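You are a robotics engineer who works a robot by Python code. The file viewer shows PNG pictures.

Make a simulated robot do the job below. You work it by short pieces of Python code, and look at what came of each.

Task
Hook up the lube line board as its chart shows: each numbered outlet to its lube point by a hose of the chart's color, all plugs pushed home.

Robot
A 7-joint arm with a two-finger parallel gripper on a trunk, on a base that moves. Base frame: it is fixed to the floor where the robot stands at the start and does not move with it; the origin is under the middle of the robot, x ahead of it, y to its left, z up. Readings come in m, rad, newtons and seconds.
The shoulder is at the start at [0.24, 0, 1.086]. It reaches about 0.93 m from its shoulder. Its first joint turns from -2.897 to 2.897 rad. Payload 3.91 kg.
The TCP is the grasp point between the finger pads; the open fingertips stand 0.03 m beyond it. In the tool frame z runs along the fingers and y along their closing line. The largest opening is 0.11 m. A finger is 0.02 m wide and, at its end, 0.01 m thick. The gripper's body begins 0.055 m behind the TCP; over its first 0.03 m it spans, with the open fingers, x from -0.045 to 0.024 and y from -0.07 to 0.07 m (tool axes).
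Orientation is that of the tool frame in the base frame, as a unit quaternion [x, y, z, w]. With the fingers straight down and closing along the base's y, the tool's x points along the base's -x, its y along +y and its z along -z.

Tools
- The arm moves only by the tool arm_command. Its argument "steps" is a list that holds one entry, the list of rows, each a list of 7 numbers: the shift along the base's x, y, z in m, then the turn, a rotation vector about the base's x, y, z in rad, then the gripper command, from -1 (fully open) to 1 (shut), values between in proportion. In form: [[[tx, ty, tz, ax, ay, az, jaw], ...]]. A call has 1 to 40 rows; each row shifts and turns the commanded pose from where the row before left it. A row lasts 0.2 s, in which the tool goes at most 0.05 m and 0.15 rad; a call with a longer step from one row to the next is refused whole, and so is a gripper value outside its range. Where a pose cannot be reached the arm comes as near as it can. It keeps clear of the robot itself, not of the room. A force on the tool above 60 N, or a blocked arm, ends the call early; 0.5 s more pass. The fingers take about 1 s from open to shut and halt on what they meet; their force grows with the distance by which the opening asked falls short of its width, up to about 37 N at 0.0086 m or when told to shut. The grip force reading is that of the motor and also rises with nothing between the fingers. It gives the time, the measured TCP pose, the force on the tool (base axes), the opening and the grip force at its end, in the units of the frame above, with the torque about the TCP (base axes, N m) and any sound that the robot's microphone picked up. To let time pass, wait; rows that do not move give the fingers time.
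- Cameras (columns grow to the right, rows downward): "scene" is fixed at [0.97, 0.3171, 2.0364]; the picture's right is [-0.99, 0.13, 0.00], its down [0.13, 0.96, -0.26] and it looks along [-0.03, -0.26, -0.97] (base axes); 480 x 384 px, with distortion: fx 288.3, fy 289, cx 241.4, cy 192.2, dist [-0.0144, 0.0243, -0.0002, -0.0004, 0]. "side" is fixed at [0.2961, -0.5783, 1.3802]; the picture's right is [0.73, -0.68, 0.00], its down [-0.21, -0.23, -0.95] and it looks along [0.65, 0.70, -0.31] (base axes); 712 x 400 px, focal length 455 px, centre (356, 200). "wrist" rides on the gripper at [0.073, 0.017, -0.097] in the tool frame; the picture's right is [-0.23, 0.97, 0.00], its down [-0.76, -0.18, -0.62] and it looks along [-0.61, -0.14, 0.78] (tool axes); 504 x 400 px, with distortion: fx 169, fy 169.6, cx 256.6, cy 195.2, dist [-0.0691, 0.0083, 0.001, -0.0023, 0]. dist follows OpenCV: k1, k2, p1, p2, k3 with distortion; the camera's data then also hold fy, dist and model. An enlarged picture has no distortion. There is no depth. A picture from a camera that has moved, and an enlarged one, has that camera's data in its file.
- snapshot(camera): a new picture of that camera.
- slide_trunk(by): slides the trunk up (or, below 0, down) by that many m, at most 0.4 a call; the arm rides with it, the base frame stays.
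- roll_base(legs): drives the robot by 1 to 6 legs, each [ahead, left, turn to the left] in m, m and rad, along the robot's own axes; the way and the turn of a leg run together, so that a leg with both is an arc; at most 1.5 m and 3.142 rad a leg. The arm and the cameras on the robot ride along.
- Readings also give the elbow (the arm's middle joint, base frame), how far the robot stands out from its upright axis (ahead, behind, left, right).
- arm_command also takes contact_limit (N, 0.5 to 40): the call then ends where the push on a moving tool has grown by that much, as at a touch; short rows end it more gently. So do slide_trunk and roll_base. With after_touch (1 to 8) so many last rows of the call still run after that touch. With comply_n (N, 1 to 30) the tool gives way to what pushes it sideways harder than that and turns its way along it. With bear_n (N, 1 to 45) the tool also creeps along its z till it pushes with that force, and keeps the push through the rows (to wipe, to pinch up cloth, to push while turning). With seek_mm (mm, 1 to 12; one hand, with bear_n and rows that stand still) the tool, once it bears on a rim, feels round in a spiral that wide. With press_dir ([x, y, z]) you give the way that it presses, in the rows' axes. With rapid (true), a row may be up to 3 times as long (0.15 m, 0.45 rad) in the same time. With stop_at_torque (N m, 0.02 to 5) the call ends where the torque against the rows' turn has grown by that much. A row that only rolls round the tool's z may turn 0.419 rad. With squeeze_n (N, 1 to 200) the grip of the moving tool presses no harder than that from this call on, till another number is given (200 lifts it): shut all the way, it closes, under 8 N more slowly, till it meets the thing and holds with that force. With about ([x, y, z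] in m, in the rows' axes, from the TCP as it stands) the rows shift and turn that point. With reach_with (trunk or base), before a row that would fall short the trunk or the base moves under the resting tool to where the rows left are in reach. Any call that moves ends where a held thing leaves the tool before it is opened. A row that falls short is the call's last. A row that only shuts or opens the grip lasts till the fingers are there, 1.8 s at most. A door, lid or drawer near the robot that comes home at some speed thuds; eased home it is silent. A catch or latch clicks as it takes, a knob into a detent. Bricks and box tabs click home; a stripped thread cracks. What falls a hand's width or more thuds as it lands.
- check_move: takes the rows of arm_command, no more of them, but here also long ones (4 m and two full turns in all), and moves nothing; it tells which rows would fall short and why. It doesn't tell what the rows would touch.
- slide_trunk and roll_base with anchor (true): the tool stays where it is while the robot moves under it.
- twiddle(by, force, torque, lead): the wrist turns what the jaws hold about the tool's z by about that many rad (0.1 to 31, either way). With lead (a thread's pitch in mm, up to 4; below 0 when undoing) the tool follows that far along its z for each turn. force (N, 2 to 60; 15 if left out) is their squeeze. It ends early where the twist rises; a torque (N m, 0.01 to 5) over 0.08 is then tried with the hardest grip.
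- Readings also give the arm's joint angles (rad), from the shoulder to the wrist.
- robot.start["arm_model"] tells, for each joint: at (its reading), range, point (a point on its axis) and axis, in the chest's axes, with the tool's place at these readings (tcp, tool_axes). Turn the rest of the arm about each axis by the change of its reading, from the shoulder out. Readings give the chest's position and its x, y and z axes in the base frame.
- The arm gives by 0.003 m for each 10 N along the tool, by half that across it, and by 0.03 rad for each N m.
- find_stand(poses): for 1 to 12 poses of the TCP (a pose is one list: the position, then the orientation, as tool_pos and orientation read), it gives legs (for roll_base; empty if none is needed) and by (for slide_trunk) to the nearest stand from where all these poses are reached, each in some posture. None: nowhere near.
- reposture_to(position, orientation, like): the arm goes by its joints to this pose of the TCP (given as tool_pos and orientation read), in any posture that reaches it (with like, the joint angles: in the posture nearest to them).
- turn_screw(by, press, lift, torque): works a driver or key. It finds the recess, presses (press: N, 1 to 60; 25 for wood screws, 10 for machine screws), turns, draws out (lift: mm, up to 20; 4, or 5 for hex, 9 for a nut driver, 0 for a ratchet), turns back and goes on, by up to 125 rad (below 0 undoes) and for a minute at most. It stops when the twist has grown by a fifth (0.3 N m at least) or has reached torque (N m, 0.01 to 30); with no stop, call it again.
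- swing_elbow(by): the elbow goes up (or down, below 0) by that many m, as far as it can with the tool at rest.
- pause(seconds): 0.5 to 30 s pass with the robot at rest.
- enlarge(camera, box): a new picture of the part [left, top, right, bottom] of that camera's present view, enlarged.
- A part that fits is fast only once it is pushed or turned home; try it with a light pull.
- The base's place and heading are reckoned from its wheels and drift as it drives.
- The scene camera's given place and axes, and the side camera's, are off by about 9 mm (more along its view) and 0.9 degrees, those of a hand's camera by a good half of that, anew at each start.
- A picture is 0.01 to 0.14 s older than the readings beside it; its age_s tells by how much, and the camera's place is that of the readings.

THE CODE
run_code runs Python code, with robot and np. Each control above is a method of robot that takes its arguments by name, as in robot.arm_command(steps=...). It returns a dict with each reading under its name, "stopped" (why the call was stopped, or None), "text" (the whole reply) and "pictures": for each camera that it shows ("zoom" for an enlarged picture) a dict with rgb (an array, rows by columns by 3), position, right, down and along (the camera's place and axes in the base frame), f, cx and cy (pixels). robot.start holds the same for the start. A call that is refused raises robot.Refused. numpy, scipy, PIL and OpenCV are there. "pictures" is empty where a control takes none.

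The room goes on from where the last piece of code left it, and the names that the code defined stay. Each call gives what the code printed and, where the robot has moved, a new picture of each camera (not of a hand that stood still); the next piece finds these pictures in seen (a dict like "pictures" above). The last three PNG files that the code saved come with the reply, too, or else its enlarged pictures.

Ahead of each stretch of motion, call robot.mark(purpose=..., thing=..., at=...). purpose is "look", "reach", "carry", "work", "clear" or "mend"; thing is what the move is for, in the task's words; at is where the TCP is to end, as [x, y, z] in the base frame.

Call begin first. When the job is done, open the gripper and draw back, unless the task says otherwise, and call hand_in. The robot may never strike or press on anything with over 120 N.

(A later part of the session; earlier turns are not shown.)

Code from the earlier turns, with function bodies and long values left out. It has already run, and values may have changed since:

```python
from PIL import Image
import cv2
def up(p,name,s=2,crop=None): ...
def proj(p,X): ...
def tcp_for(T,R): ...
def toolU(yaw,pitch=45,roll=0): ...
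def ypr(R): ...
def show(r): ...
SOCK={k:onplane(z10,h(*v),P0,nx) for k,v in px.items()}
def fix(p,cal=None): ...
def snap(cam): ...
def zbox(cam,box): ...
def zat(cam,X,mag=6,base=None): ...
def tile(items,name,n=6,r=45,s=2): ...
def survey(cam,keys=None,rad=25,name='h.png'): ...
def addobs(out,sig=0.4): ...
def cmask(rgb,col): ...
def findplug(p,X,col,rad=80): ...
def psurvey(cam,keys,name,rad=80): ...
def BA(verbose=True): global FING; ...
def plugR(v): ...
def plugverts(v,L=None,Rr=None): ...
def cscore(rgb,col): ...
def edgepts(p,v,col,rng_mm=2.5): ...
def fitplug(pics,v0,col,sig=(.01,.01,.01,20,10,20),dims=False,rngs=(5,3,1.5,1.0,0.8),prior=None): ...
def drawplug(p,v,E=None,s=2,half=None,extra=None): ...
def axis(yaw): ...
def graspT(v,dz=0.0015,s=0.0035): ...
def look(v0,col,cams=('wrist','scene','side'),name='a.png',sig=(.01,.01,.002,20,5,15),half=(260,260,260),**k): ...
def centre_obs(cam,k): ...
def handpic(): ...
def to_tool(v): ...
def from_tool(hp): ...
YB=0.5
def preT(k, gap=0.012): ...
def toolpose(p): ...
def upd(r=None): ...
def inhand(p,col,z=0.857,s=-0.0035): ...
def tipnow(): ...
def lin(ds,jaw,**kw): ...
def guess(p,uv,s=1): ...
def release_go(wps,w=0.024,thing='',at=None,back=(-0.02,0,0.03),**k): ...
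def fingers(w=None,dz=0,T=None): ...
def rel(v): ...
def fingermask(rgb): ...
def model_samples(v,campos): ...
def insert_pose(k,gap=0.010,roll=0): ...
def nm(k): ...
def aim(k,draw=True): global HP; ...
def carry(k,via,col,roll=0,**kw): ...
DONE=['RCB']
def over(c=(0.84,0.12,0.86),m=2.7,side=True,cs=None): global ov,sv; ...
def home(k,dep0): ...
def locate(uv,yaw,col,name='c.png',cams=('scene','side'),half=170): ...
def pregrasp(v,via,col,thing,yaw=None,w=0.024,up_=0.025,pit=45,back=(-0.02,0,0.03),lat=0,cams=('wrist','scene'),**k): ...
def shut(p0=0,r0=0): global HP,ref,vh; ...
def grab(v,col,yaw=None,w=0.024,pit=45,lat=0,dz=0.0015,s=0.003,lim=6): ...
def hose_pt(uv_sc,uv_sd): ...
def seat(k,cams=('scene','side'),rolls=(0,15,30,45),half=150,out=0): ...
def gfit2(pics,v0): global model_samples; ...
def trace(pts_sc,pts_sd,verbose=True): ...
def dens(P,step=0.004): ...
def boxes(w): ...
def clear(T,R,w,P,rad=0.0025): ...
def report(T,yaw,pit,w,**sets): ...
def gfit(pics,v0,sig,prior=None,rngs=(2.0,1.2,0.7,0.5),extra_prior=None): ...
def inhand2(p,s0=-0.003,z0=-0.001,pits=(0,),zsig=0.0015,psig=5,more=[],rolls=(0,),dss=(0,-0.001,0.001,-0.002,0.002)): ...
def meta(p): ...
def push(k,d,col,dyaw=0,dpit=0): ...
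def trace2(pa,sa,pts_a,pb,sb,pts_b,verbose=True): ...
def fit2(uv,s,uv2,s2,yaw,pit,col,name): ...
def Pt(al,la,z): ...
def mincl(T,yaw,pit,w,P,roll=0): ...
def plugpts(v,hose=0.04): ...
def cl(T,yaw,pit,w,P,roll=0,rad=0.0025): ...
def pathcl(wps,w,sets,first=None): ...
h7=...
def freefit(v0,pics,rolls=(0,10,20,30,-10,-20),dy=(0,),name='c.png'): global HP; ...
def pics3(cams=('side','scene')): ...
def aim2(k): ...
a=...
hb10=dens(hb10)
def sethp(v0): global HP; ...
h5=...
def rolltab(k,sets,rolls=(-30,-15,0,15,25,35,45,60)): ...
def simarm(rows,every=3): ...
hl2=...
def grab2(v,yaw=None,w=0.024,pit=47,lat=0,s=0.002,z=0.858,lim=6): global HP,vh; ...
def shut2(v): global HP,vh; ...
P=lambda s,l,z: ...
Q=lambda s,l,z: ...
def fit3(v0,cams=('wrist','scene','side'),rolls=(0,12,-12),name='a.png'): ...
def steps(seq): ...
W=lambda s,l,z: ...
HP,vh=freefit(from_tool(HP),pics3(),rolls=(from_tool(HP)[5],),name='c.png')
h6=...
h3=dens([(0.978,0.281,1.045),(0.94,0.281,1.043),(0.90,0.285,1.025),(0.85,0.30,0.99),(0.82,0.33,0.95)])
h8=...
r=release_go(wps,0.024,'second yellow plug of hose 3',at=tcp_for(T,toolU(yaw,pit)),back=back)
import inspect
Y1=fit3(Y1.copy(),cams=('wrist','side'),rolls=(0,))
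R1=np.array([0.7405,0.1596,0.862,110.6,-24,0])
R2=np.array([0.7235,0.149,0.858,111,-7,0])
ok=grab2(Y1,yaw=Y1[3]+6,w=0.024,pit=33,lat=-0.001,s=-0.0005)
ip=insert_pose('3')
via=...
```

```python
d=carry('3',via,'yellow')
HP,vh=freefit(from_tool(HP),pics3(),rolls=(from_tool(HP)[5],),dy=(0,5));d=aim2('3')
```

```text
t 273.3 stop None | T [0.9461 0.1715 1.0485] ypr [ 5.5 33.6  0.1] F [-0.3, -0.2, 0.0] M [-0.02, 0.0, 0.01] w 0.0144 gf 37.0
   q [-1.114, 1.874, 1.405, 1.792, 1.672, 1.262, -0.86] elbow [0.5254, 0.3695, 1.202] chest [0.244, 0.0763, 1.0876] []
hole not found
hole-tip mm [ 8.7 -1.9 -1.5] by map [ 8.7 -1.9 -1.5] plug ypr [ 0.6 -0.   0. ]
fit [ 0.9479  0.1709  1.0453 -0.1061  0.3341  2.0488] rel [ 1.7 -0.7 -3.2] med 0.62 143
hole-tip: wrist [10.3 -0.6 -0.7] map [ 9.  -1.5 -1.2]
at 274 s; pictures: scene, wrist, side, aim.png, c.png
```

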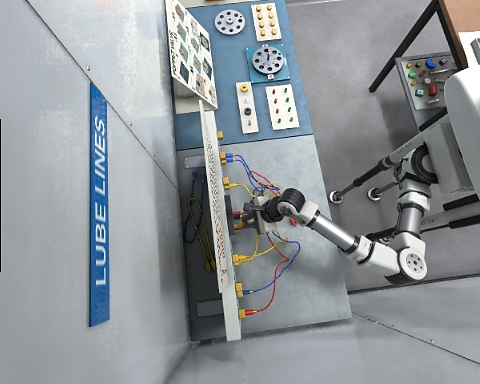

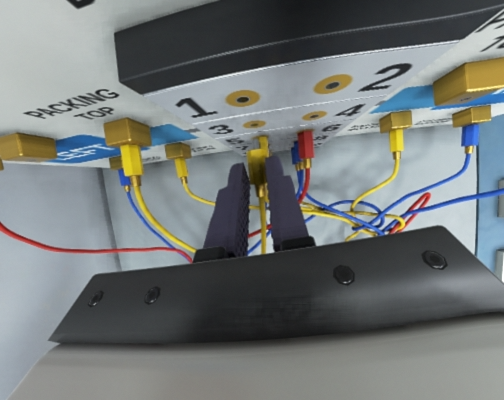

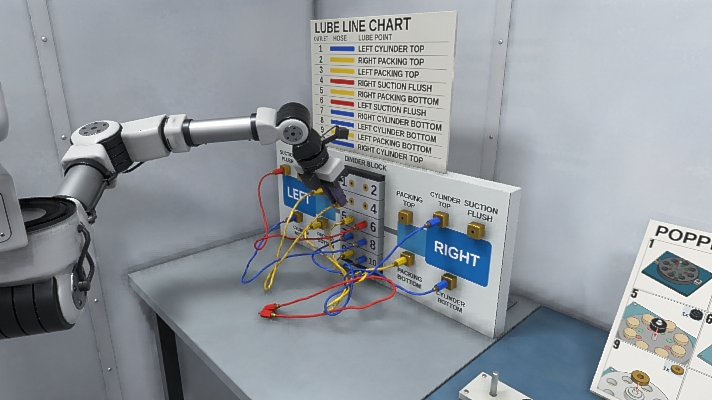

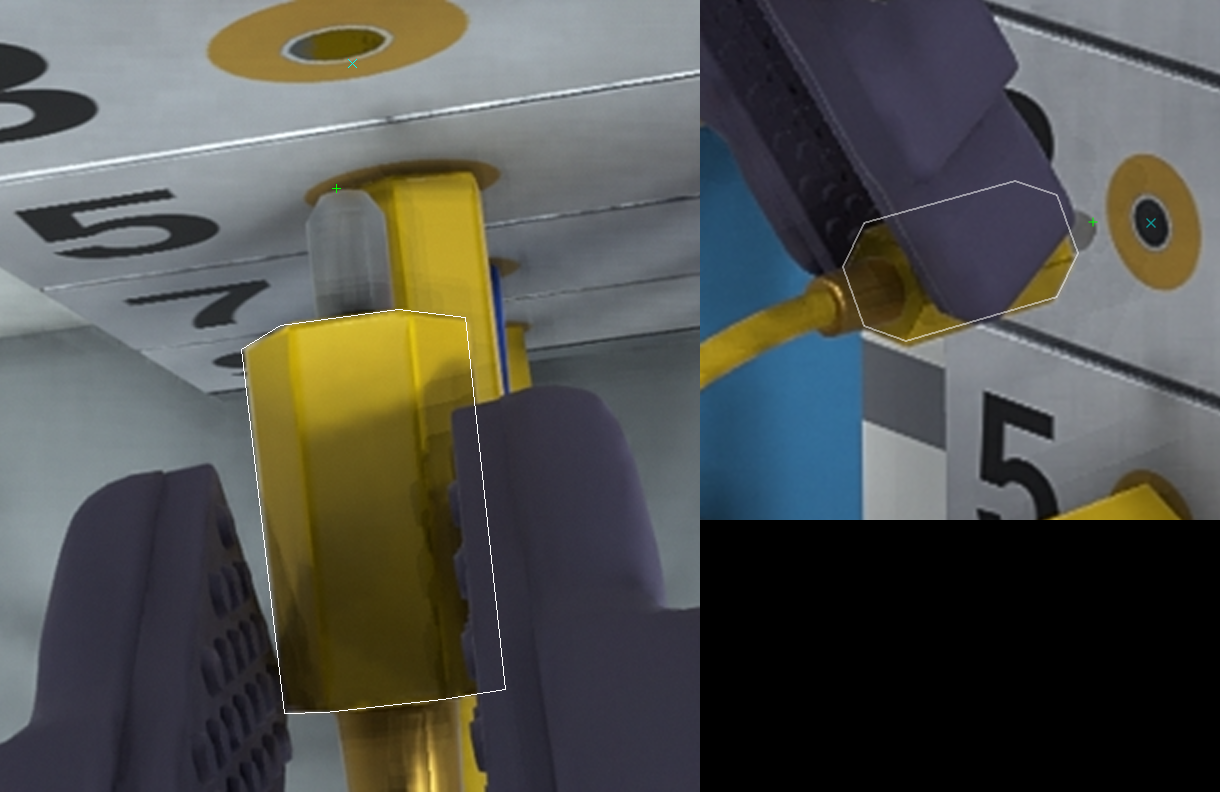

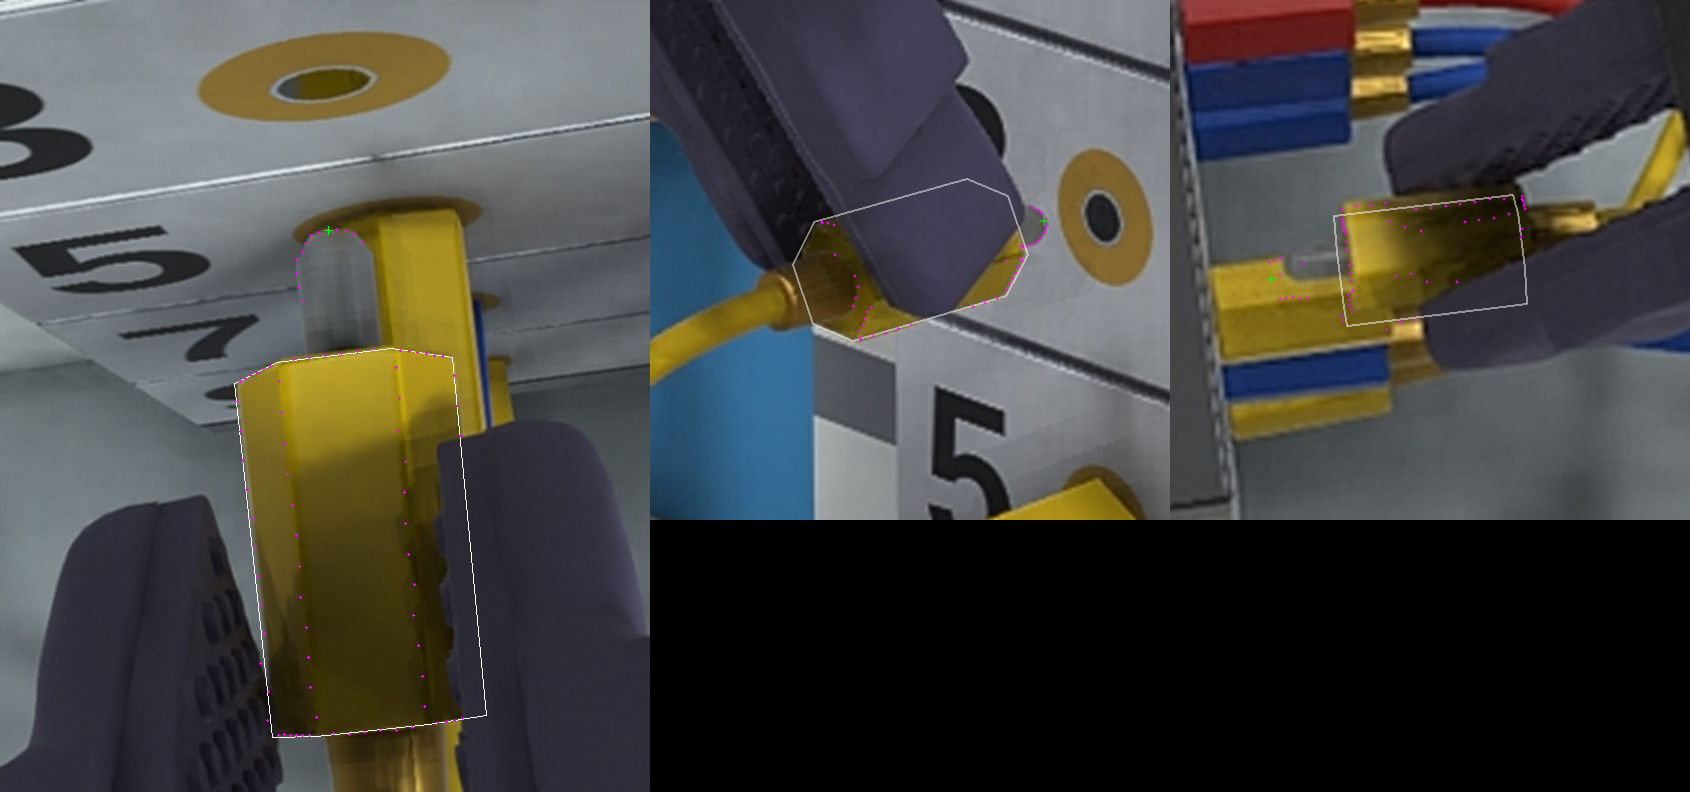

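```python
print(push('3',np.array([0.010,-0.0007,-0.0011]),'yellow'))
```

```text
t 275.1 stop None | T [0.9597 0.1703 1.0467] ypr [ 5.6 33.1  0.2] F [-7.3, 0.8, -1.2] M [0.02, 0.22, 0.06] w 0.0142 gf 36.6
   q [-1.072, 1.873, 1.421, 1.737, 1.672, 1.264, -0.84] elbow [0.5375, 0.358, 1.2006] chest [0.2435, 0.0764, 1.0877] []
   depth 3.5
t 276.1 stop None | T [0.9642 0.1691 1.0471] ypr [ 5.5 32.2  0.4] F [-22.0, 1.8, -1.7] M [-0.02, 0.63, 0.04] w 0.0142 gf 37.3
   q [-1.045, 1.873, 1.429, 1.696, 1.658, 1.276, -0.82] elbow [0.5456, 0.3552, 1.2002] chest [0.2424, 0.0766, 1.0883] [('heard', 'snap')]
   >> heard: snap
   depth 8.0 snap True
t 277.0 stop None | T [0.9661 0.1693 1.047 ] ypr [ 5.4 33.6  0.3] F [-1.0, 0.6, -1.6] M [0.06, 0.06, 0.0] w 0.0142 gf 37.6
   q [-1.063, 1.871, 1.426, 1.721, 1.676, 1.258, -0.834] elbow [0.5382, 0.3613, 1.1975] chest [0.2428, 0.0777, 1.0884] []
   pull -1.0 depth 9.9
True
at 277 s; pictures: scene, wrist, side, in.png
```

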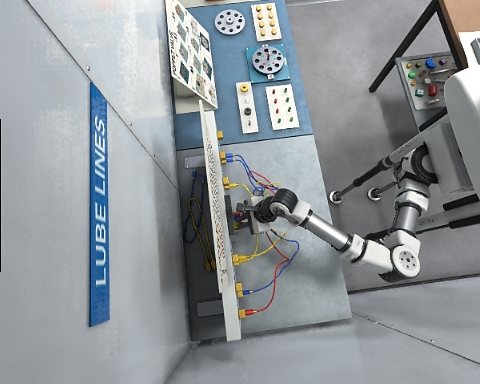

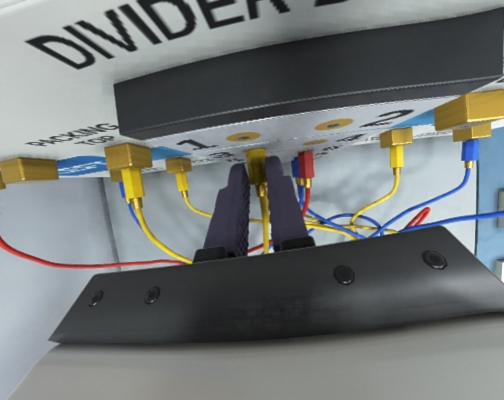

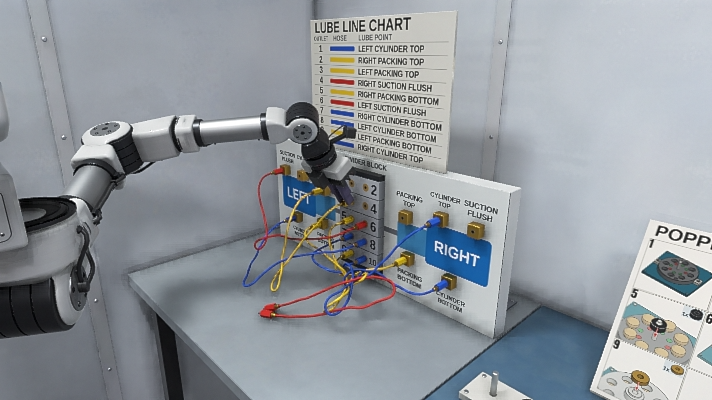

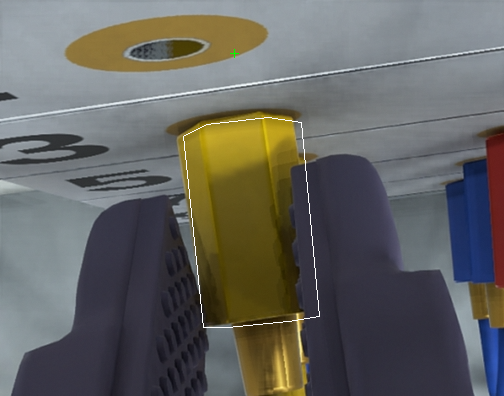

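```python
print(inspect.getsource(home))
a=axis(YB)
r=upd(robot.arm_command(steps=[[list(map(float,-a*0.0018))+[0,0,0,1.0]]]));show(r)
print('depth',(tipnow()-SOCK['3'])@a*1000)
up(zat('wrist',SOCK['3']),'in.png',1)
R1=fit3(R1.copy(),cams=('side','scene'),rolls=(0,15,-15),name='a.png');R2=fit3(R2.copy(),cams=('side','scene'),rolls=(0,15,-15),name='b.png')
```

```text
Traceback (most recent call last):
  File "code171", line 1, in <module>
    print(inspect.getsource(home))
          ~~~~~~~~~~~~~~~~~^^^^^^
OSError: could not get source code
at 277 s; pictures: none, as the robot has not moved
```

```python
a=axis(YB)
r=upd(robot.arm_command(steps=[[list(map(float,-a*0.0018))+[0,0,0,1.0]]]));show(r)
print('depth',(tipnow()-SOCK['3'])@a*1000)
R1=fit3(R1.copy(),cams=('side','scene'),rolls=(0,15,-15),name='a.png');R2=fit3(R2.copy(),cams=('side','scene'),rolls=(0,15,-15),name='b.png')
Image.fromarray(drawplug(handpic(),from_tool(HP))).save('in.png')
```

```text
t 277.4 stop None | T [0.9651 0.1684 1.0461] ypr [ 5.5 33.9  0.1] F [4.4, 0.8, -0.6] M [0.07, -0.17, 0.06] w 0.0142 gf 36.5
   q [-1.066, 1.871, 1.424, 1.728, 1.681, 1.253, -0.838] elbow [0.535, 0.3595, 1.1994] chest [0.2431, 0.0777, 1.0884] []
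depth 9.947635451085382
fit [  0.7409   0.1598   0.8616 112.0329 -23.1073   0.3992] rel [-224.    12.7 -184.5] 0.42 148
fit [  0.7232   0.148    0.8588 111.1385  -7.2517   0.6887] rel [-242.7    2.7 -187.3] 0.37 179
at 278 s; pictures: scene, wrist, side, a.png, b.png, in.png
```

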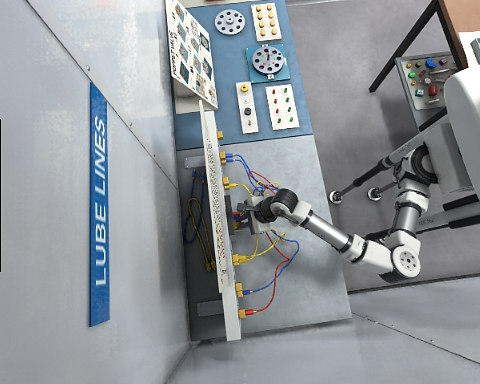

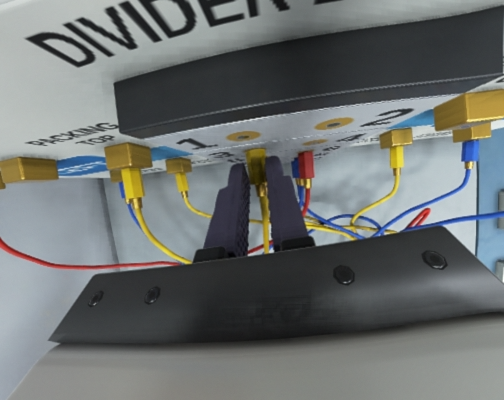

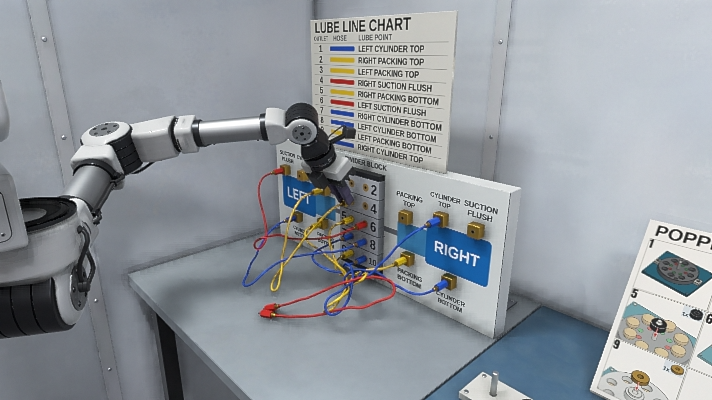

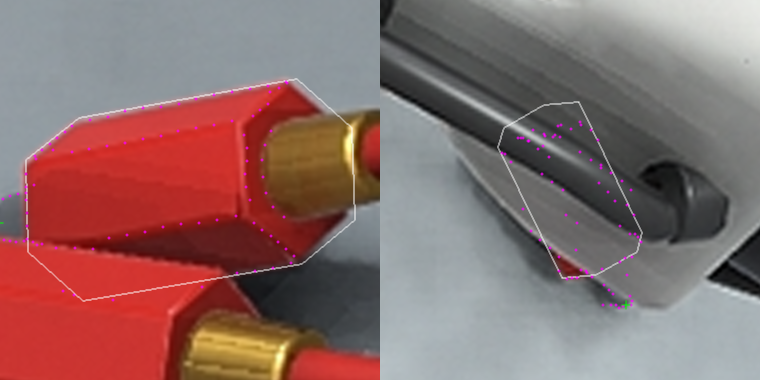

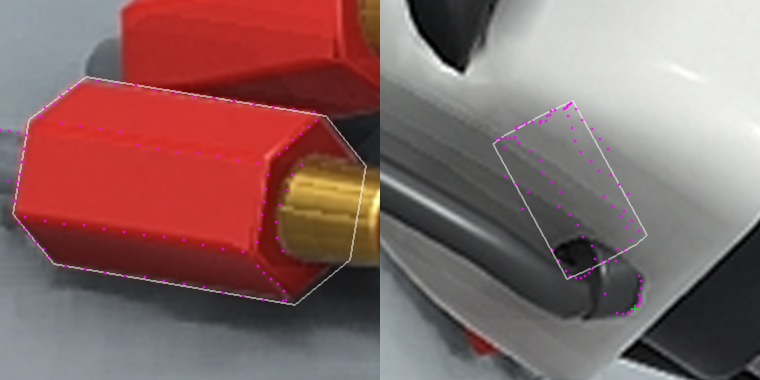

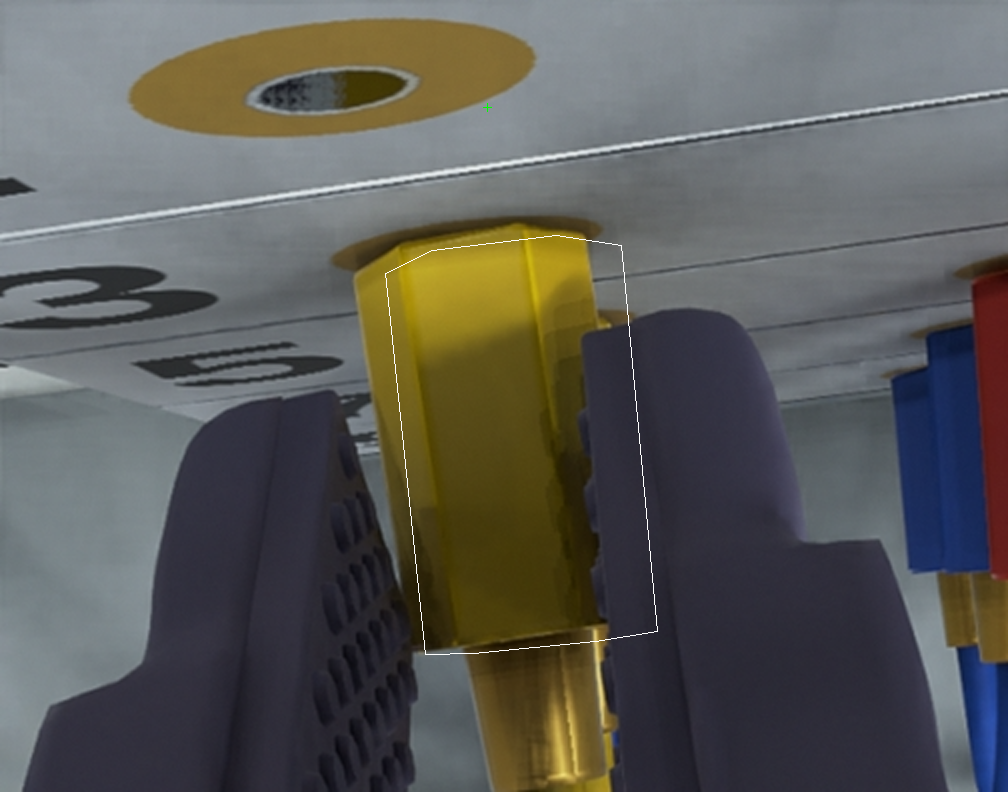

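```python
DONE.append('3')
R1=np.array([0.7407,0.1597,0.8618,111.3,-23.5,0]);R2=np.array([0.7234,0.1485,0.8586,111,-7,0])
P1=plugpts(R1);P2=plugpts(R2);print(len(P1))
def fcorn(T,R,w,th=0.009):
    return np.array([T+R@np.array([x,sg*y,0]) for x in(-.01,.01) for sg in(-1,1) for y in(w/2,w/2+th)])
res=[]
ax1=plugR(R1)[:,0]
for roll in(-35,-25,-15,0,15,25,35):
  for pit in(15,22,29):
    for dy in(-10,0,10):
      R=toolU(R1[3]+dy,pit,roll)
      for s in(0.002,-0.001,-0.004):
        for dep in(0,-0.002):
          for w in(0.020,0.023):
            for lat in(0,0.0015,-0.0015):
              T=R1[:3]+ax1*s+plugR(R1)[:,2]*(-dep)+R[:,1]*lat
              c2=cl(T,R1[3]+dy,pit,w,P2,roll,0)[0];c1=cl(T,R1[3]+dy,pit,w,P1,roll,0)[0];ct=fcorn(T,R,w)[:,2].min()-0.85
              res.append((min(c2,c1,ct+0.001),roll,pit,dy,s,dep,w,lat,c2,c1,ct))
res.sort(reverse=True)
for o in res[:25]:print(np.round(o,4))
print(toolU(0,45,20).round(2))
```

```text
318
[ 0.0028 25.     15.      0.     -0.004  -0.002   0.023   0.      0.003   0.0028  0.0042]
[  0.0027  25.      15.     -10.      -0.004   -0.002    0.023    0.0015   0.0027   0.0036   0.0036]
[  0.0027  25.      15.     -10.      -0.004   -0.002    0.023    0.       0.0027   0.0034   0.0042]
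[ 0.0024 35.     15.      0.     -0.004  -0.002   0.023   0.      0.0056  0.0024  0.0014]
[  0.0024  35.      15.     -10.      -0.004   -0.002    0.023    0.       0.005    0.0035   0.0014]
[ 0.0022 25.     15.      0.     -0.001  -0.002   0.023   0.      0.0022  0.0028  0.003 ]
[ 0.0022 25.     22.     10.     -0.004  -0.002   0.023   0.      0.0026  0.0022  0.0032]
[ 0.0022 25.     15.     10.     -0.004  -0.002   0.023   0.      0.0036  0.0022  0.0042]
[  0.0021  25.      15.     -10.      -0.001   -0.002    0.023    0.0015   0.0021   0.0035   0.0024]
[  0.0021  25.      15.     -10.      -0.001   -0.002    0.023    0.       0.0021   0.0034   0.003 ]
[  0.0021  25.      15.     -10.      -0.004   -0.002    0.02     0.0015   0.0027   0.0021   0.0042]
[ 0.0021 25.     15.      0.     -0.001  -0.002   0.023   0.0015  0.0022  0.0021  0.0024]
[  0.002   25.      15.     -10.      -0.001   -0.002    0.02     0.0015   0.0021   0.002    0.003 ]
[ 0.002  25.     15.      0.     -0.004  -0.002   0.023   0.0015  0.003   0.002   0.0036]
[ 0.002  25.     22.      0.     -0.004  -0.002   0.023   0.0015  0.002   0.002   0.0025]
[ 0.002  25.     22.      0.     -0.004  -0.002   0.023   0.      0.002   0.0029  0.0032]
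[  0.002   35.      22.     -10.      -0.004   -0.002    0.02     0.       0.0039   0.002    0.0013]
[  0.002   35.      22.     -10.      -0.004   -0.002    0.023   -0.0015   0.0039   0.002    0.0013]
[  0.002   35.      15.     -10.      -0.004   -0.002    0.02     0.       0.005    0.002    0.0022]
[  0.002   35.      15.     -10.      -0.004   -0.002    0.023   -0.0015   0.005    0.002    0.0022]
[  0.002   35.      15.     -10.      -0.001   -0.002    0.02     0.       0.0044   0.002    0.001 ]
[  0.002   35.      15.     -10.      -0.001   -0.002    0.023   -0.0015   0.0044   0.002    0.001 ]
[ 0.0019 25.     29.     10.     -0.004  -0.002   0.023   0.      0.0019  0.0022  0.0022]
[  0.0019  25.      15.     -10.      -0.004   -0.002    0.023   -0.0015   0.0027   0.0019   0.0049]
[  0.0019  25.      15.     -10.      -0.004   -0.002    0.02     0.       0.0027   0.0019   0.0049]
[[ 0.71  0.    0.71]
 [-0.24 -0.94  0.24]
 [ 0.66 -0.34 -0.66]]
at 278 s; pictures: none, as the robot has not moved
```

```python
def relpose(v,pit,roll,dy=0):
    v0=v.copy();v0[5]=0
    return plugR(v0)@toolU(dy,pit,roll)
print(plugR(R1).round(2), ypr(relpose(R1,45,25)))
res=[]
for roll in(20,25,30):
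  for pit in(38,45,52):
    for dy in(-6,0,6):
      R=relpose(R1,pit,roll,dy);y=ypr(R)
      upv=np.cross(R[:,1],ax1);upv*=np.sign(upv[2]);upv/=np.linalg.norm(upv)
      for s in(0.001,-0.001,-0.003):
        for h in(0,0.001,0.002):
          for w in(0.021,0.024):
              T=R1[:3]+ax1*s+upv*h
              c2=cl(T,y[0],y[1],w,P2,y[2],0)[0];c1=cl(T,y[0],y[1],w,P1,y[2],0)[0];ct=fcorn(T,R,w,0.008)[:,2].min()-0.85
              G=np.array([R1[:3]+ax1*a_+upv*b_ for a_ in np.linspace(-.013,.013,27) for b_ in np.linspace(-.004,.004,9)]);L=(G-T)@R
              area=((abs(L[:,0])<0.01)&(L[:,2]<0)).sum()
              res.append((min(c2,c1,ct+0.001)*1000,area,roll,pit,dy,s*1000,h*1000,w*1000,c2*1000,c1*1000,ct*1000))
res.sort(key=lambda o:-(min(o[0],2.2)+o[1]*0.012))
for o in res[:16]:print(np.round(o,1))
```

```text
[[-0.33 -0.93 -0.14]
 [ 0.85 -0.36  0.37]
 [-0.4   0.    0.92]] [100.7667  19.3701  22.8032]
[  2.2 104.   30.   38.    6.   -1.    0.   21.    2.2   2.5   1.4]
[ 2.7 93.  30.  38.   6.  -3.   0.  21.   2.8  2.7  2.2]
[ 2.5 93.  30.  38.   6.  -3.   0.  24.   2.8  4.2  1.5]
[ 2.2 92.  30.  45.   6.  -1.   1.  21.   2.5  2.5  1.2]
[ 2.3 90.  30.  38.   6.   1.   1.  21.   2.6  2.3  1.4]
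[ 2.3 89.  30.  38.   0.  -1.   1.  21.   2.3  3.6  2.8]
[ 2.3 89.  30.  38.   0.  -1.   1.  24.   2.3  5.1  2.1]
[ 2.5 87.  30.  38.   6.  -1.   1.  21.   3.2  2.5  2.2]
[ 2.5 87.  30.  38.   6.  -1.   1.  24.   3.2  4.   1.5]
[ 2.1 94.  30.  38.   0.   1.   1.  21.   2.1  3.6  2. ]
[ 2.1 94.  30.  38.   0.   1.   1.  24.   2.1  5.1  1.3]
[ 2.3 81.  30.  38.  -6.  -3.   1.  21.   2.3  2.7  4.1]
[ 2.3 81.  30.  38.  -6.  -3.   1.  24.   2.3  4.2  3.4]
[ 2.5 81.  30.  45.   6.  -3.   1.  21.   2.5  2.7  2. ]
[ 2.2 81.  30.  45.   6.  -3.   1.  24.   2.5  4.2  1.2]
[ 2.2 83.  30.  45.   6.   1.   2.  21.   2.5  2.3  1.2]
at 278 s; pictures: none, as the robot has not moved
```

```python
def ovl(p,sets,name,s=1):
    im=p['rgb'].copy()
    if s!=1: im=cv2.resize(im,None,fx=s,fy=s,interpolation=cv2.INTER_CUBIC)
    for P_,col in sets:
        for X in P_:
            u=proj(fix(p),X)
            u=np.ravel(u)
            cv2.circle(im,(int((u[0]+.5)*s),int((u[1]+.5)*s)),2,col,-1)
    Image.fromarray(im).save(name)
ps=zbox('side',[220,170,420,330]);pc=zbox('scene',[220,160,340,300])
ovl(ps,[(h8[::2],(0,255,255)),(h6[::3],(255,0,255))],'a.png',2.4)
ovl(pc,[(h8[::2],(0,255,255)),(h6[::3],(255,0,255))],'b.png',2.4)
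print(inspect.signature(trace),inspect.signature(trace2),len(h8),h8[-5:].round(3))
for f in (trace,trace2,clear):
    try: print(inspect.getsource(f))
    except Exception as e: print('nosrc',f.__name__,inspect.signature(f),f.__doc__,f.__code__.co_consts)
```

```text
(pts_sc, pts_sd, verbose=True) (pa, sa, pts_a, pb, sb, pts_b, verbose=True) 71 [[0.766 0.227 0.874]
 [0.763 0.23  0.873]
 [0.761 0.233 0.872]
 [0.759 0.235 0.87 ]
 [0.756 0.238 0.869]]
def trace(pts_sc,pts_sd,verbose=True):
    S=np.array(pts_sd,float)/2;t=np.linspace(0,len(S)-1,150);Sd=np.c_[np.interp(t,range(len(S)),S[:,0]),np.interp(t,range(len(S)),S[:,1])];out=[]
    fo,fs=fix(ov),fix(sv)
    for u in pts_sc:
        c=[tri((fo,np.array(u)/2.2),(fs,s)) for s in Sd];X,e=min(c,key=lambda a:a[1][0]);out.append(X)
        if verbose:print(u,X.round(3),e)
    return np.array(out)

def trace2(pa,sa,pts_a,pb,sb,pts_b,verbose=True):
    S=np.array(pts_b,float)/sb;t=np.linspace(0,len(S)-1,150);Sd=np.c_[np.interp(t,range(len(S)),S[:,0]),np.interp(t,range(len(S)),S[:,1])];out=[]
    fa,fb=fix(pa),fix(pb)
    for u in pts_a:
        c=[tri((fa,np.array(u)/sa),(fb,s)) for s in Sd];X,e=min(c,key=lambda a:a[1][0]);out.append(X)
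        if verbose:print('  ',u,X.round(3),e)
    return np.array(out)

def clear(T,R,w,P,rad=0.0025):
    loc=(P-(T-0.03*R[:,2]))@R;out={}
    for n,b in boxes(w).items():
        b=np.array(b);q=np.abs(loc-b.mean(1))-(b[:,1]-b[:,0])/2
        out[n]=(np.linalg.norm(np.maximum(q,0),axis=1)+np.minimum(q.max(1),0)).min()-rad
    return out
at 278 s; pictures: a.png, b.png
```

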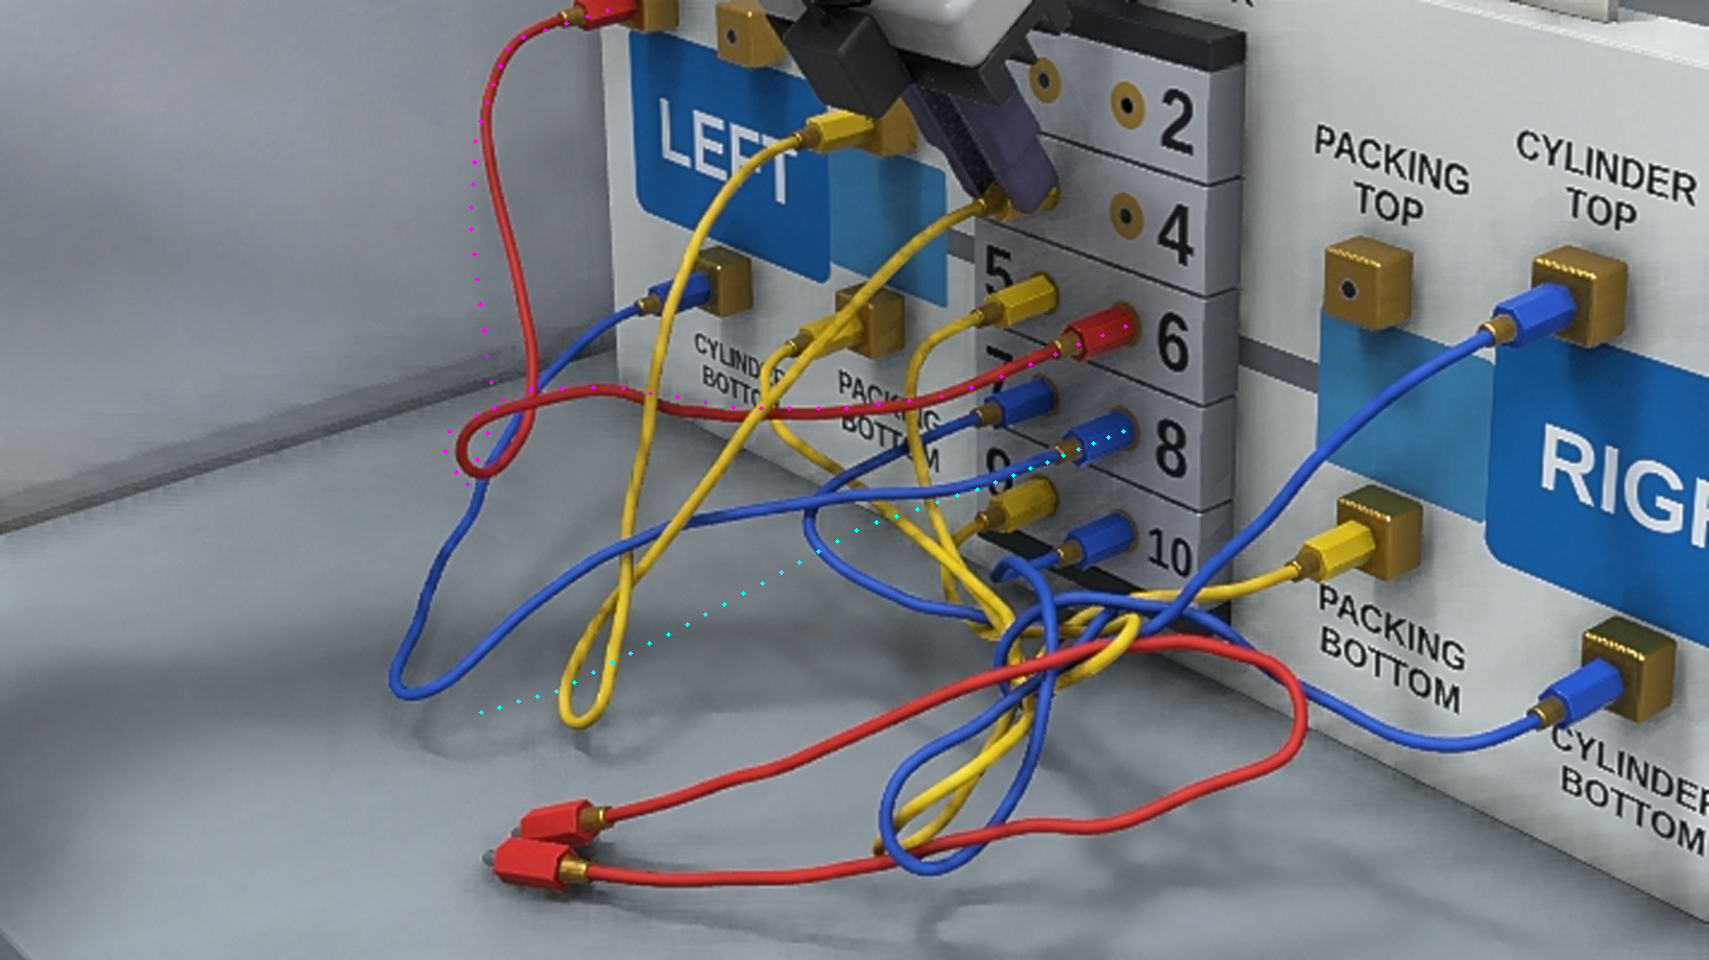

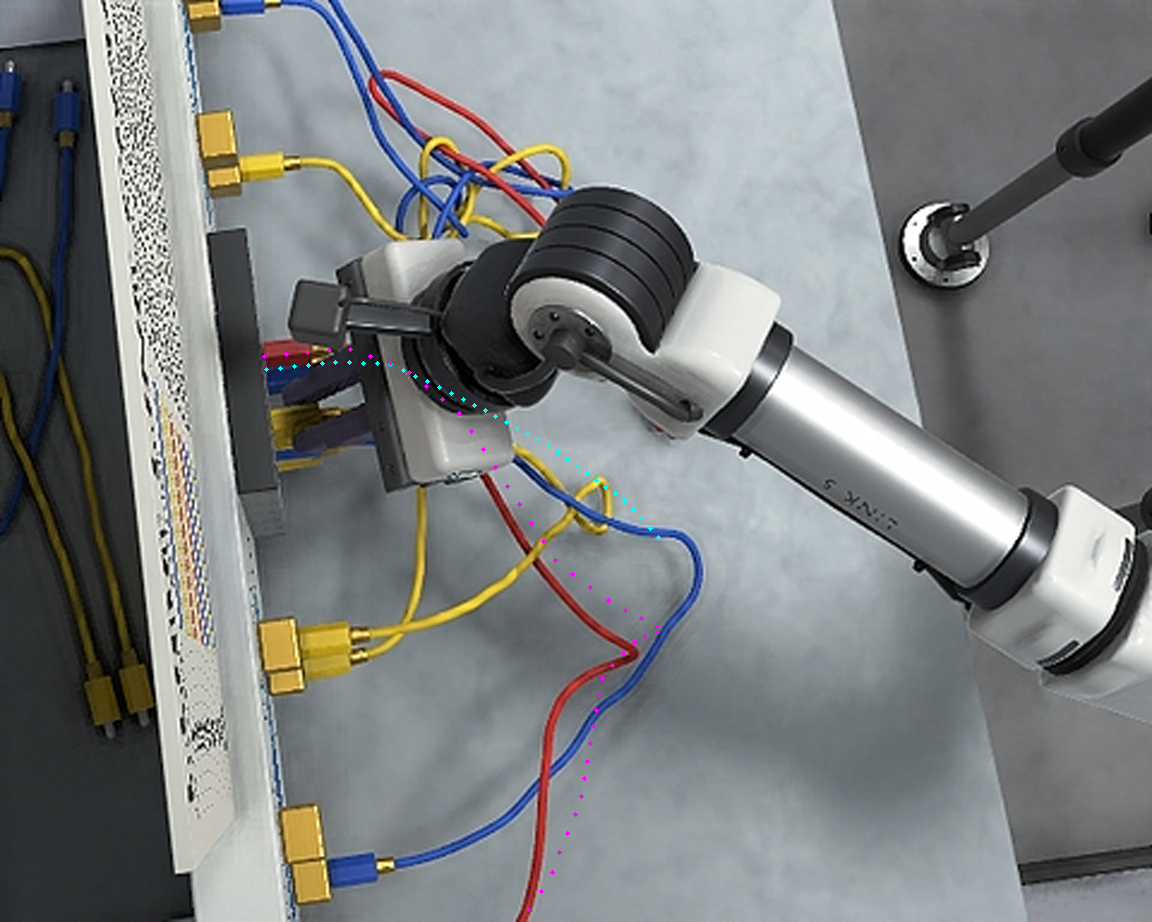

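```python
sd8=[(1060,455),(980,485),(900,493),(820,500),(740,513),(680,527),(620,550),(560,585),(500,630),(450,675),(415,694),(395,682),(410,635),(440,565),(472,510),(500,450),(550,380),(600,328),(640,308)]
print('h8');t8=trace2(pc,2.4,[(520,462),(560,495),(600,520),(650,532),(690,542),(698,580),(665,635),(630,685),(580,735),(520,800),(460,845),(400,862)],ps,2.4,sd8)
sd3a=[(980,208),(920,245),(850,305),(790,375),(730,455),(680,525),(630,585),(590,635),(566,690),(582,722)]
sd3b=[(582,722),(606,695),(622,620),(630,540),(645,430),(665,330),(700,230),(750,165),(800,138)]
print('h3a');t3a=trace2(pc,2.4,[(520,450),(545,472),(570,505),(598,529),(608,510),(602,482)],ps,2.4,sd3a)
print('h3b');t3b=trace2(pc,2.4,[(602,482),(580,505),(545,542),(500,585),(440,617),(380,633)],ps,2.4,sd3b)
sd6=[(1060,347),(980,385),(900,405),(800,414),(700,412),(640,398),(590,390),(520,400),(475,422),(461,452),(480,472),(510,455),(530,400),(522,300),(495,200),(487,100),(520,35),(565,17)]
print('h6');t6=trace2(pc,2.4,[(487,480),(520,540),(560,595),(600,630),(634,653),(600,668),(560,700),(545,780),(538,870)],ps,2.4,sd6)
```

```text
h8
   (520, 462) [0.842 0.191 0.94 ] [0.0007, 0.0007]
   (560, 495) [0.82  0.212 0.93 ] [0.0002, 0.0002]
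   (600, 520) [0.811 0.235 1.006] [0.0, 0.0]
   (650, 532) [0.78  0.243 0.974] [0.0, 0.0]
   (690, 542) [0.74  0.245 0.883] [0.0002, 0.0002]
   (698, 580) [0.738 0.268 0.876] [0.0, 0.0]
   (665, 635) [0.759 0.297 0.853] [0.0001, 0.0001]
   (630, 685) [0.79  0.323 0.885] [0.0002, 0.0002]
   (580, 735) [0.826 0.347 0.903] [0.0001, 0.0001]
   (520, 800) [0.866 0.377 0.913] [0.0003, 0.0003]
   (460, 845) [0.903 0.396 0.925] [0.0003, 0.0003]
   (400, 862) [0.935 0.409 0.817] [0.0, 0.0]
h3a
   (520, 450) [0.843 0.188 0.969] [0.0, 0.0]
   (545, 472) [0.828 0.2   0.942] [0.0001, 0.0001]
   (570, 505) [0.812 0.217 0.911] [0.0, 0.0]
   (598, 529) [0.792 0.23  0.874] [0.0, 0.0]
   (608, 510) [0.785 0.22  0.879] [0.0001, 0.0001]
   (602, 482) [0.791 0.206 0.907] [0.0002, 0.0002]
h3b
   (602, 482) [0.785 0.203 0.875] [0.0, 0.0]
   (580, 505) [0.802 0.216 0.886] [0.0, 0.0]
   (545, 542) [0.836 0.24  0.957] [0.0, 0.0]
   (500, 585) [0.869 0.262 1.   ] [0.0001, 0.0001]
   (440, 617) [0.905 0.276 1.032] [0.0001, 0.0001]
   (380, 633) [0.937 0.281 1.044] [0.0001, 0.0001]
h6
   (487, 480) [0.864 0.203 0.971] [0.0004, 0.0004]
   (520, 540) [0.851 0.237 0.966] [0.0004, 0.0004]
   (560, 595) [0.833 0.27  0.968] [0.0001, 0.0001]
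   (600, 630) [0.836 0.295 1.111] [0.0, 0.0]
   (634, 653) [0.817 0.307 1.083] [0.0, 0.0]
   (600, 668) [0.812 0.311 0.929] [0.0001, 0.0001]
   (560, 700) [0.859 0.324 1.102] [0.0001, 0.0001]
   (545, 780) [0.852 0.368 0.925] [0.0001, 0.0001]
   (538, 870) [0.876 0.403 1.054] [0.0, 0.0]
at 278 s; pictures: none, as the robot has not moved
```

```python
h8=dens(np.array([(0.98,0.123,0.956),(0.94,0.123,0.955),(0.915,0.130,0.952),(0.88,0.155,0.945),(0.842,0.191,0.94),(0.82,0.212,0.93),(0.795,0.228,0.92),(0.765,0.238,0.90),(0.74,0.245,0.883),(0.738,0.268,0.876)]))
h3=dens(np.array([(0.97,0.169,1.044),(0.93,0.17,1.04),(0.89,0.175,1.015),(0.843,0.188,0.969),(0.828,0.2,0.942),(0.812,0.217,0.911),(0.792,0.23,0.874),(0.785,0.21,0.868),(0.785,0.203,0.875),(0.802,0.216,0.886),(0.836,0.24,0.957),(0.869,0.262,1.0),(0.905,0.276,1.032),(0.937,0.281,1.044),(0.97,0.281,1.045)]))
h6=dens(np.array([(0.98,0.123,1.0),(0.936,0.124,0.997),(0.898,0.145,0.985),(0.864,0.203,0.971),(0.851,0.237,0.966),(0.833,0.27,0.968),(0.81,0.295,0.965),(0.795,0.305,0.945),(0.82,0.315,0.94),(0.835,0.335,0.975),(0.85,0.37,1.01),(0.876,0.403,1.04),(0.925,0.446,1.061),(0.969,0.45,1.064)]))
ovl(ps,[(h8[::2],(0,255,255)),(h6[::3],(255,0,255)),(h3[::3],(0,0,0)),(hl2[::3],(255,255,255)),(hb10[::3],(0,255,0))],'a.png',2)
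print(boxes(0.02))
for roll,pit,dy in[(30,38,6),(30,45,6),(30,38,0),(25,45,0),(20,45,0),(0,45,0),(0,52,0)]:
    R=relpose(R1,pit,roll,dy);y=ypr(R);T=R1[:3]-ax1*0.001+[0,0,0.001]
    print(roll,pit,dy,y.round(0),[(n,round(1000*cl(T,y[0],y[1],0.022,P_,y[2])[0],1),cl(T,y[0],y[1],0.022,P_,y[2])[1]) for n,P_ in dict(h8=h8,h3=h3,h6=h6,h7=h7,h5=h5,hl2=hl2,hb10=hb10).items()])
```

```text
{'housing': ((-0.024, 0.024), (-0.053, 0.053), (-0.11, -0.055)), 'bulge': ((-0.045, -0.02), (-0.02, 0.02), (-0.11, -0.055)), 'wrist': ((-0.042, 0.042), (-0.042, 0.042), (-0.24, -0.11)), 'cam': ((0.058, 0.1), (-0.002, 0.04), (-0.13, -0.085)), 'tipR': ((-0.01, 0.01), (0.01, 0.02), (0.005, 0.03)), 'finR': ((-0.011, 0.011), (0.01, 0.024), (-0.055, 0.005)), 'tipL': ((-0.01, 0.01), (-0.02, -0.01), (0.005, 0.03)), 'finL': ((-0.011, 0.011), (-0.024, -0.01), (-0.055, 0.005))}
30 38 6 [104.  11.  30.] [('h8', np.float64(1.2), 'housing'), ('h3', np.float64(-4.2), 'wrist'), ('h6', np.float64(9.2), 'cam'), ('h7', np.float64(11.1), 'housing'), ('h5', np.float64(32.7), 'wrist'), ('hl2', np.float64(36.2), 'housing'), ('hb10', np.float64(45.5), 'wrist')]
30 45 6 [104.  18.  30.] [('h8', np.float64(8.6), 'housing'), ('h3', np.float64(3.1), 'wrist'), ('h6', np.float64(13.4), 'cam'), ('h7', np.float64(11.1), 'housing'), ('h5', np.float64(28.3), 'wrist'), ('hl2', np.float64(30.8), 'housing'), ('hb10', np.float64(31.0), 'wrist')]
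30 38 0 [98. 11. 27.] [('h8', np.float64(10.6), 'housing'), ('h3', np.float64(1.2), 'wrist'), ('h6', np.float64(12.1), 'cam'), ('h7', np.float64(17.9), 'housing'), ('h5', np.float64(37.1), 'housing'), ('hl2', np.float64(42.0), 'housing'), ('hb10', np.float64(44.8), 'wrist')]
25 45 0 [101.  19.  23.] [('h8', np.float64(23.9), 'housing'), ('h3', np.float64(13.5), 'cam'), ('h6', np.float64(29.2), 'cam'), ('h7', np.float64(25.1), 'housing'), ('h5', np.float64(40.3), 'housing'), ('hl2', np.float64(45.3), 'housing'), ('hb10', np.float64(37.2), 'wrist')]
20 45 0 [103.  20.  18.] [('h8', np.float64(28.4), 'housing'), ('h3', np.float64(24.6), 'cam'), ('h6', np.float64(41.7), 'cam'), ('h7', np.float64(31.1), 'housing'), ('h5', np.float64(47.6), 'housing'), ('hl2', np.float64(52.6), 'housing'), ('hb10', np.float64(43.4), 'wrist')]
0 45 0 [111.  22.   0.] [('h8', np.float64(49.1), 'housing'), ('h3', np.float64(38.6), 'tipR'), ('h6', np.float64(76.1), 'housing'), ('h7', np.float64(49.2), 'housing'), ('h5', np.float64(75.0), 'wrist'), ('hl2', np.float64(78.3), 'housing'), ('hb10', np.float64(62.5), 'wrist')]
0 52 0 [111.  29.   0.] [('h8', np.float64(52.1), 'housing'), ('h3', np.float64(38.7), 'tipR'), ('h6', np.float64(78.4), 'housing'), ('h7', np.float64(47.0), 'housing'), ('h5', np.float64(60.2), 'wrist'), ('hl2', np.float64(71.4), 'housing'), ('hb10', np.float64(41.4), 'wrist')]
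at 278 s; pictures: a.png
```

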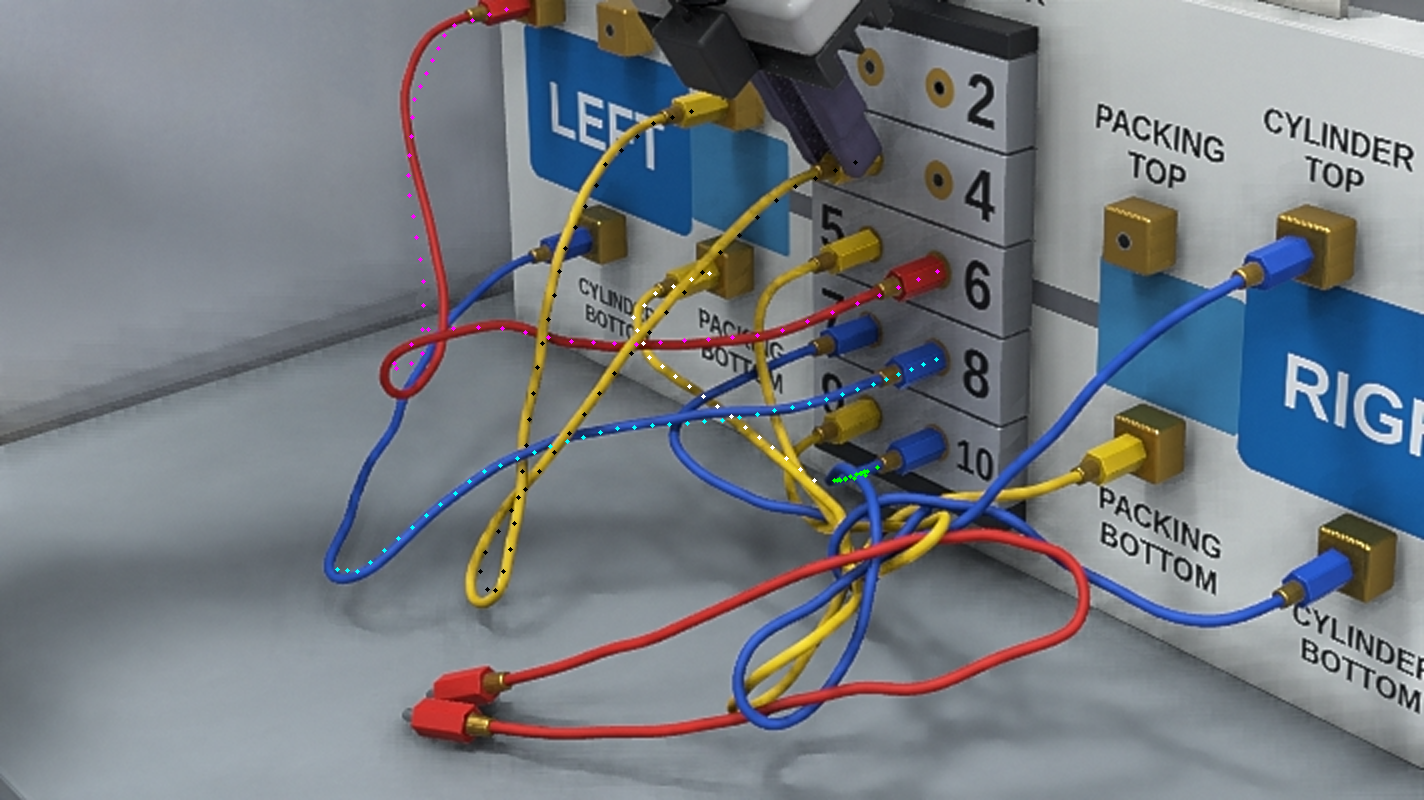

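```python
Rg=relpose(R1,44,26,0);yg=ypr(Rg);Tg=R1[:3]-ax1*0.001+np.array([0,0,0.001])
Tp=Tg-Rg[:,2]*0.024
wps=[(np.array([0.865,0.14,1.075]),30,30,3),(np.array([0.775,0.135,0.975]),85,21,14),(Tp,yg[0],yg[1],yg[2])]
hr1=dens(np.array([(0.748,0.14,0.871),(0.76,0.11,0.882),(0.785,0.075,0.90),(0.82,0.04,0.93),(0.86,0.01,0.95)]))
pathcl(wps,0.022,dict(h8=h8,h3=h3[25:],h6=h6,h7=h7,h5=h5,hr1=hr1),first=np.array([-0.02,0,0.03]))
print(yg,Tp)
r=release_go(wps,w=0.022,thing='red hose plug for outlet 4',at=list(tcp_for(Tg,Rg)),ds=0.035,da=0.12)
```

```text
h8 21.9 housing [  0.751   0.153   0.884 100.294  18.184  23.704]
h3 14.8 cam [  0.751   0.153   0.884 100.294  18.184  23.704]
h6 30.5 housing [  0.751   0.153   0.884 100.294  18.184  23.704]
h7 23.8 housing [  0.751   0.153   0.884 100.294  18.184  23.704]
h5 38.2 housing [  0.751   0.153   0.884 100.294  18.184  23.704]
hr1 13.4 tipR [  0.751   0.153   0.884 100.294  18.184  23.704]
[100.2943  18.1836  23.7041] [0.7514 0.1531 0.8841]
opened 0.0222
t 282.8 stop None | T [0.7466 0.1548 0.8844] ypr [100.1  17.8  23.7] F [-0.7, -0.1, 0.4] M [-0.01, 0.0, -0.03] w 0.0222 gf 0.0
   q [-0.906, 1.845, 1.792, 1.789, 1.182, 1.789, -2.496] elbow [0.5854, 0.3308, 1.1774] chest [0.2426, 0.0776, 1.0882] []
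at 283 s; pictures: scene, wrist, side
```

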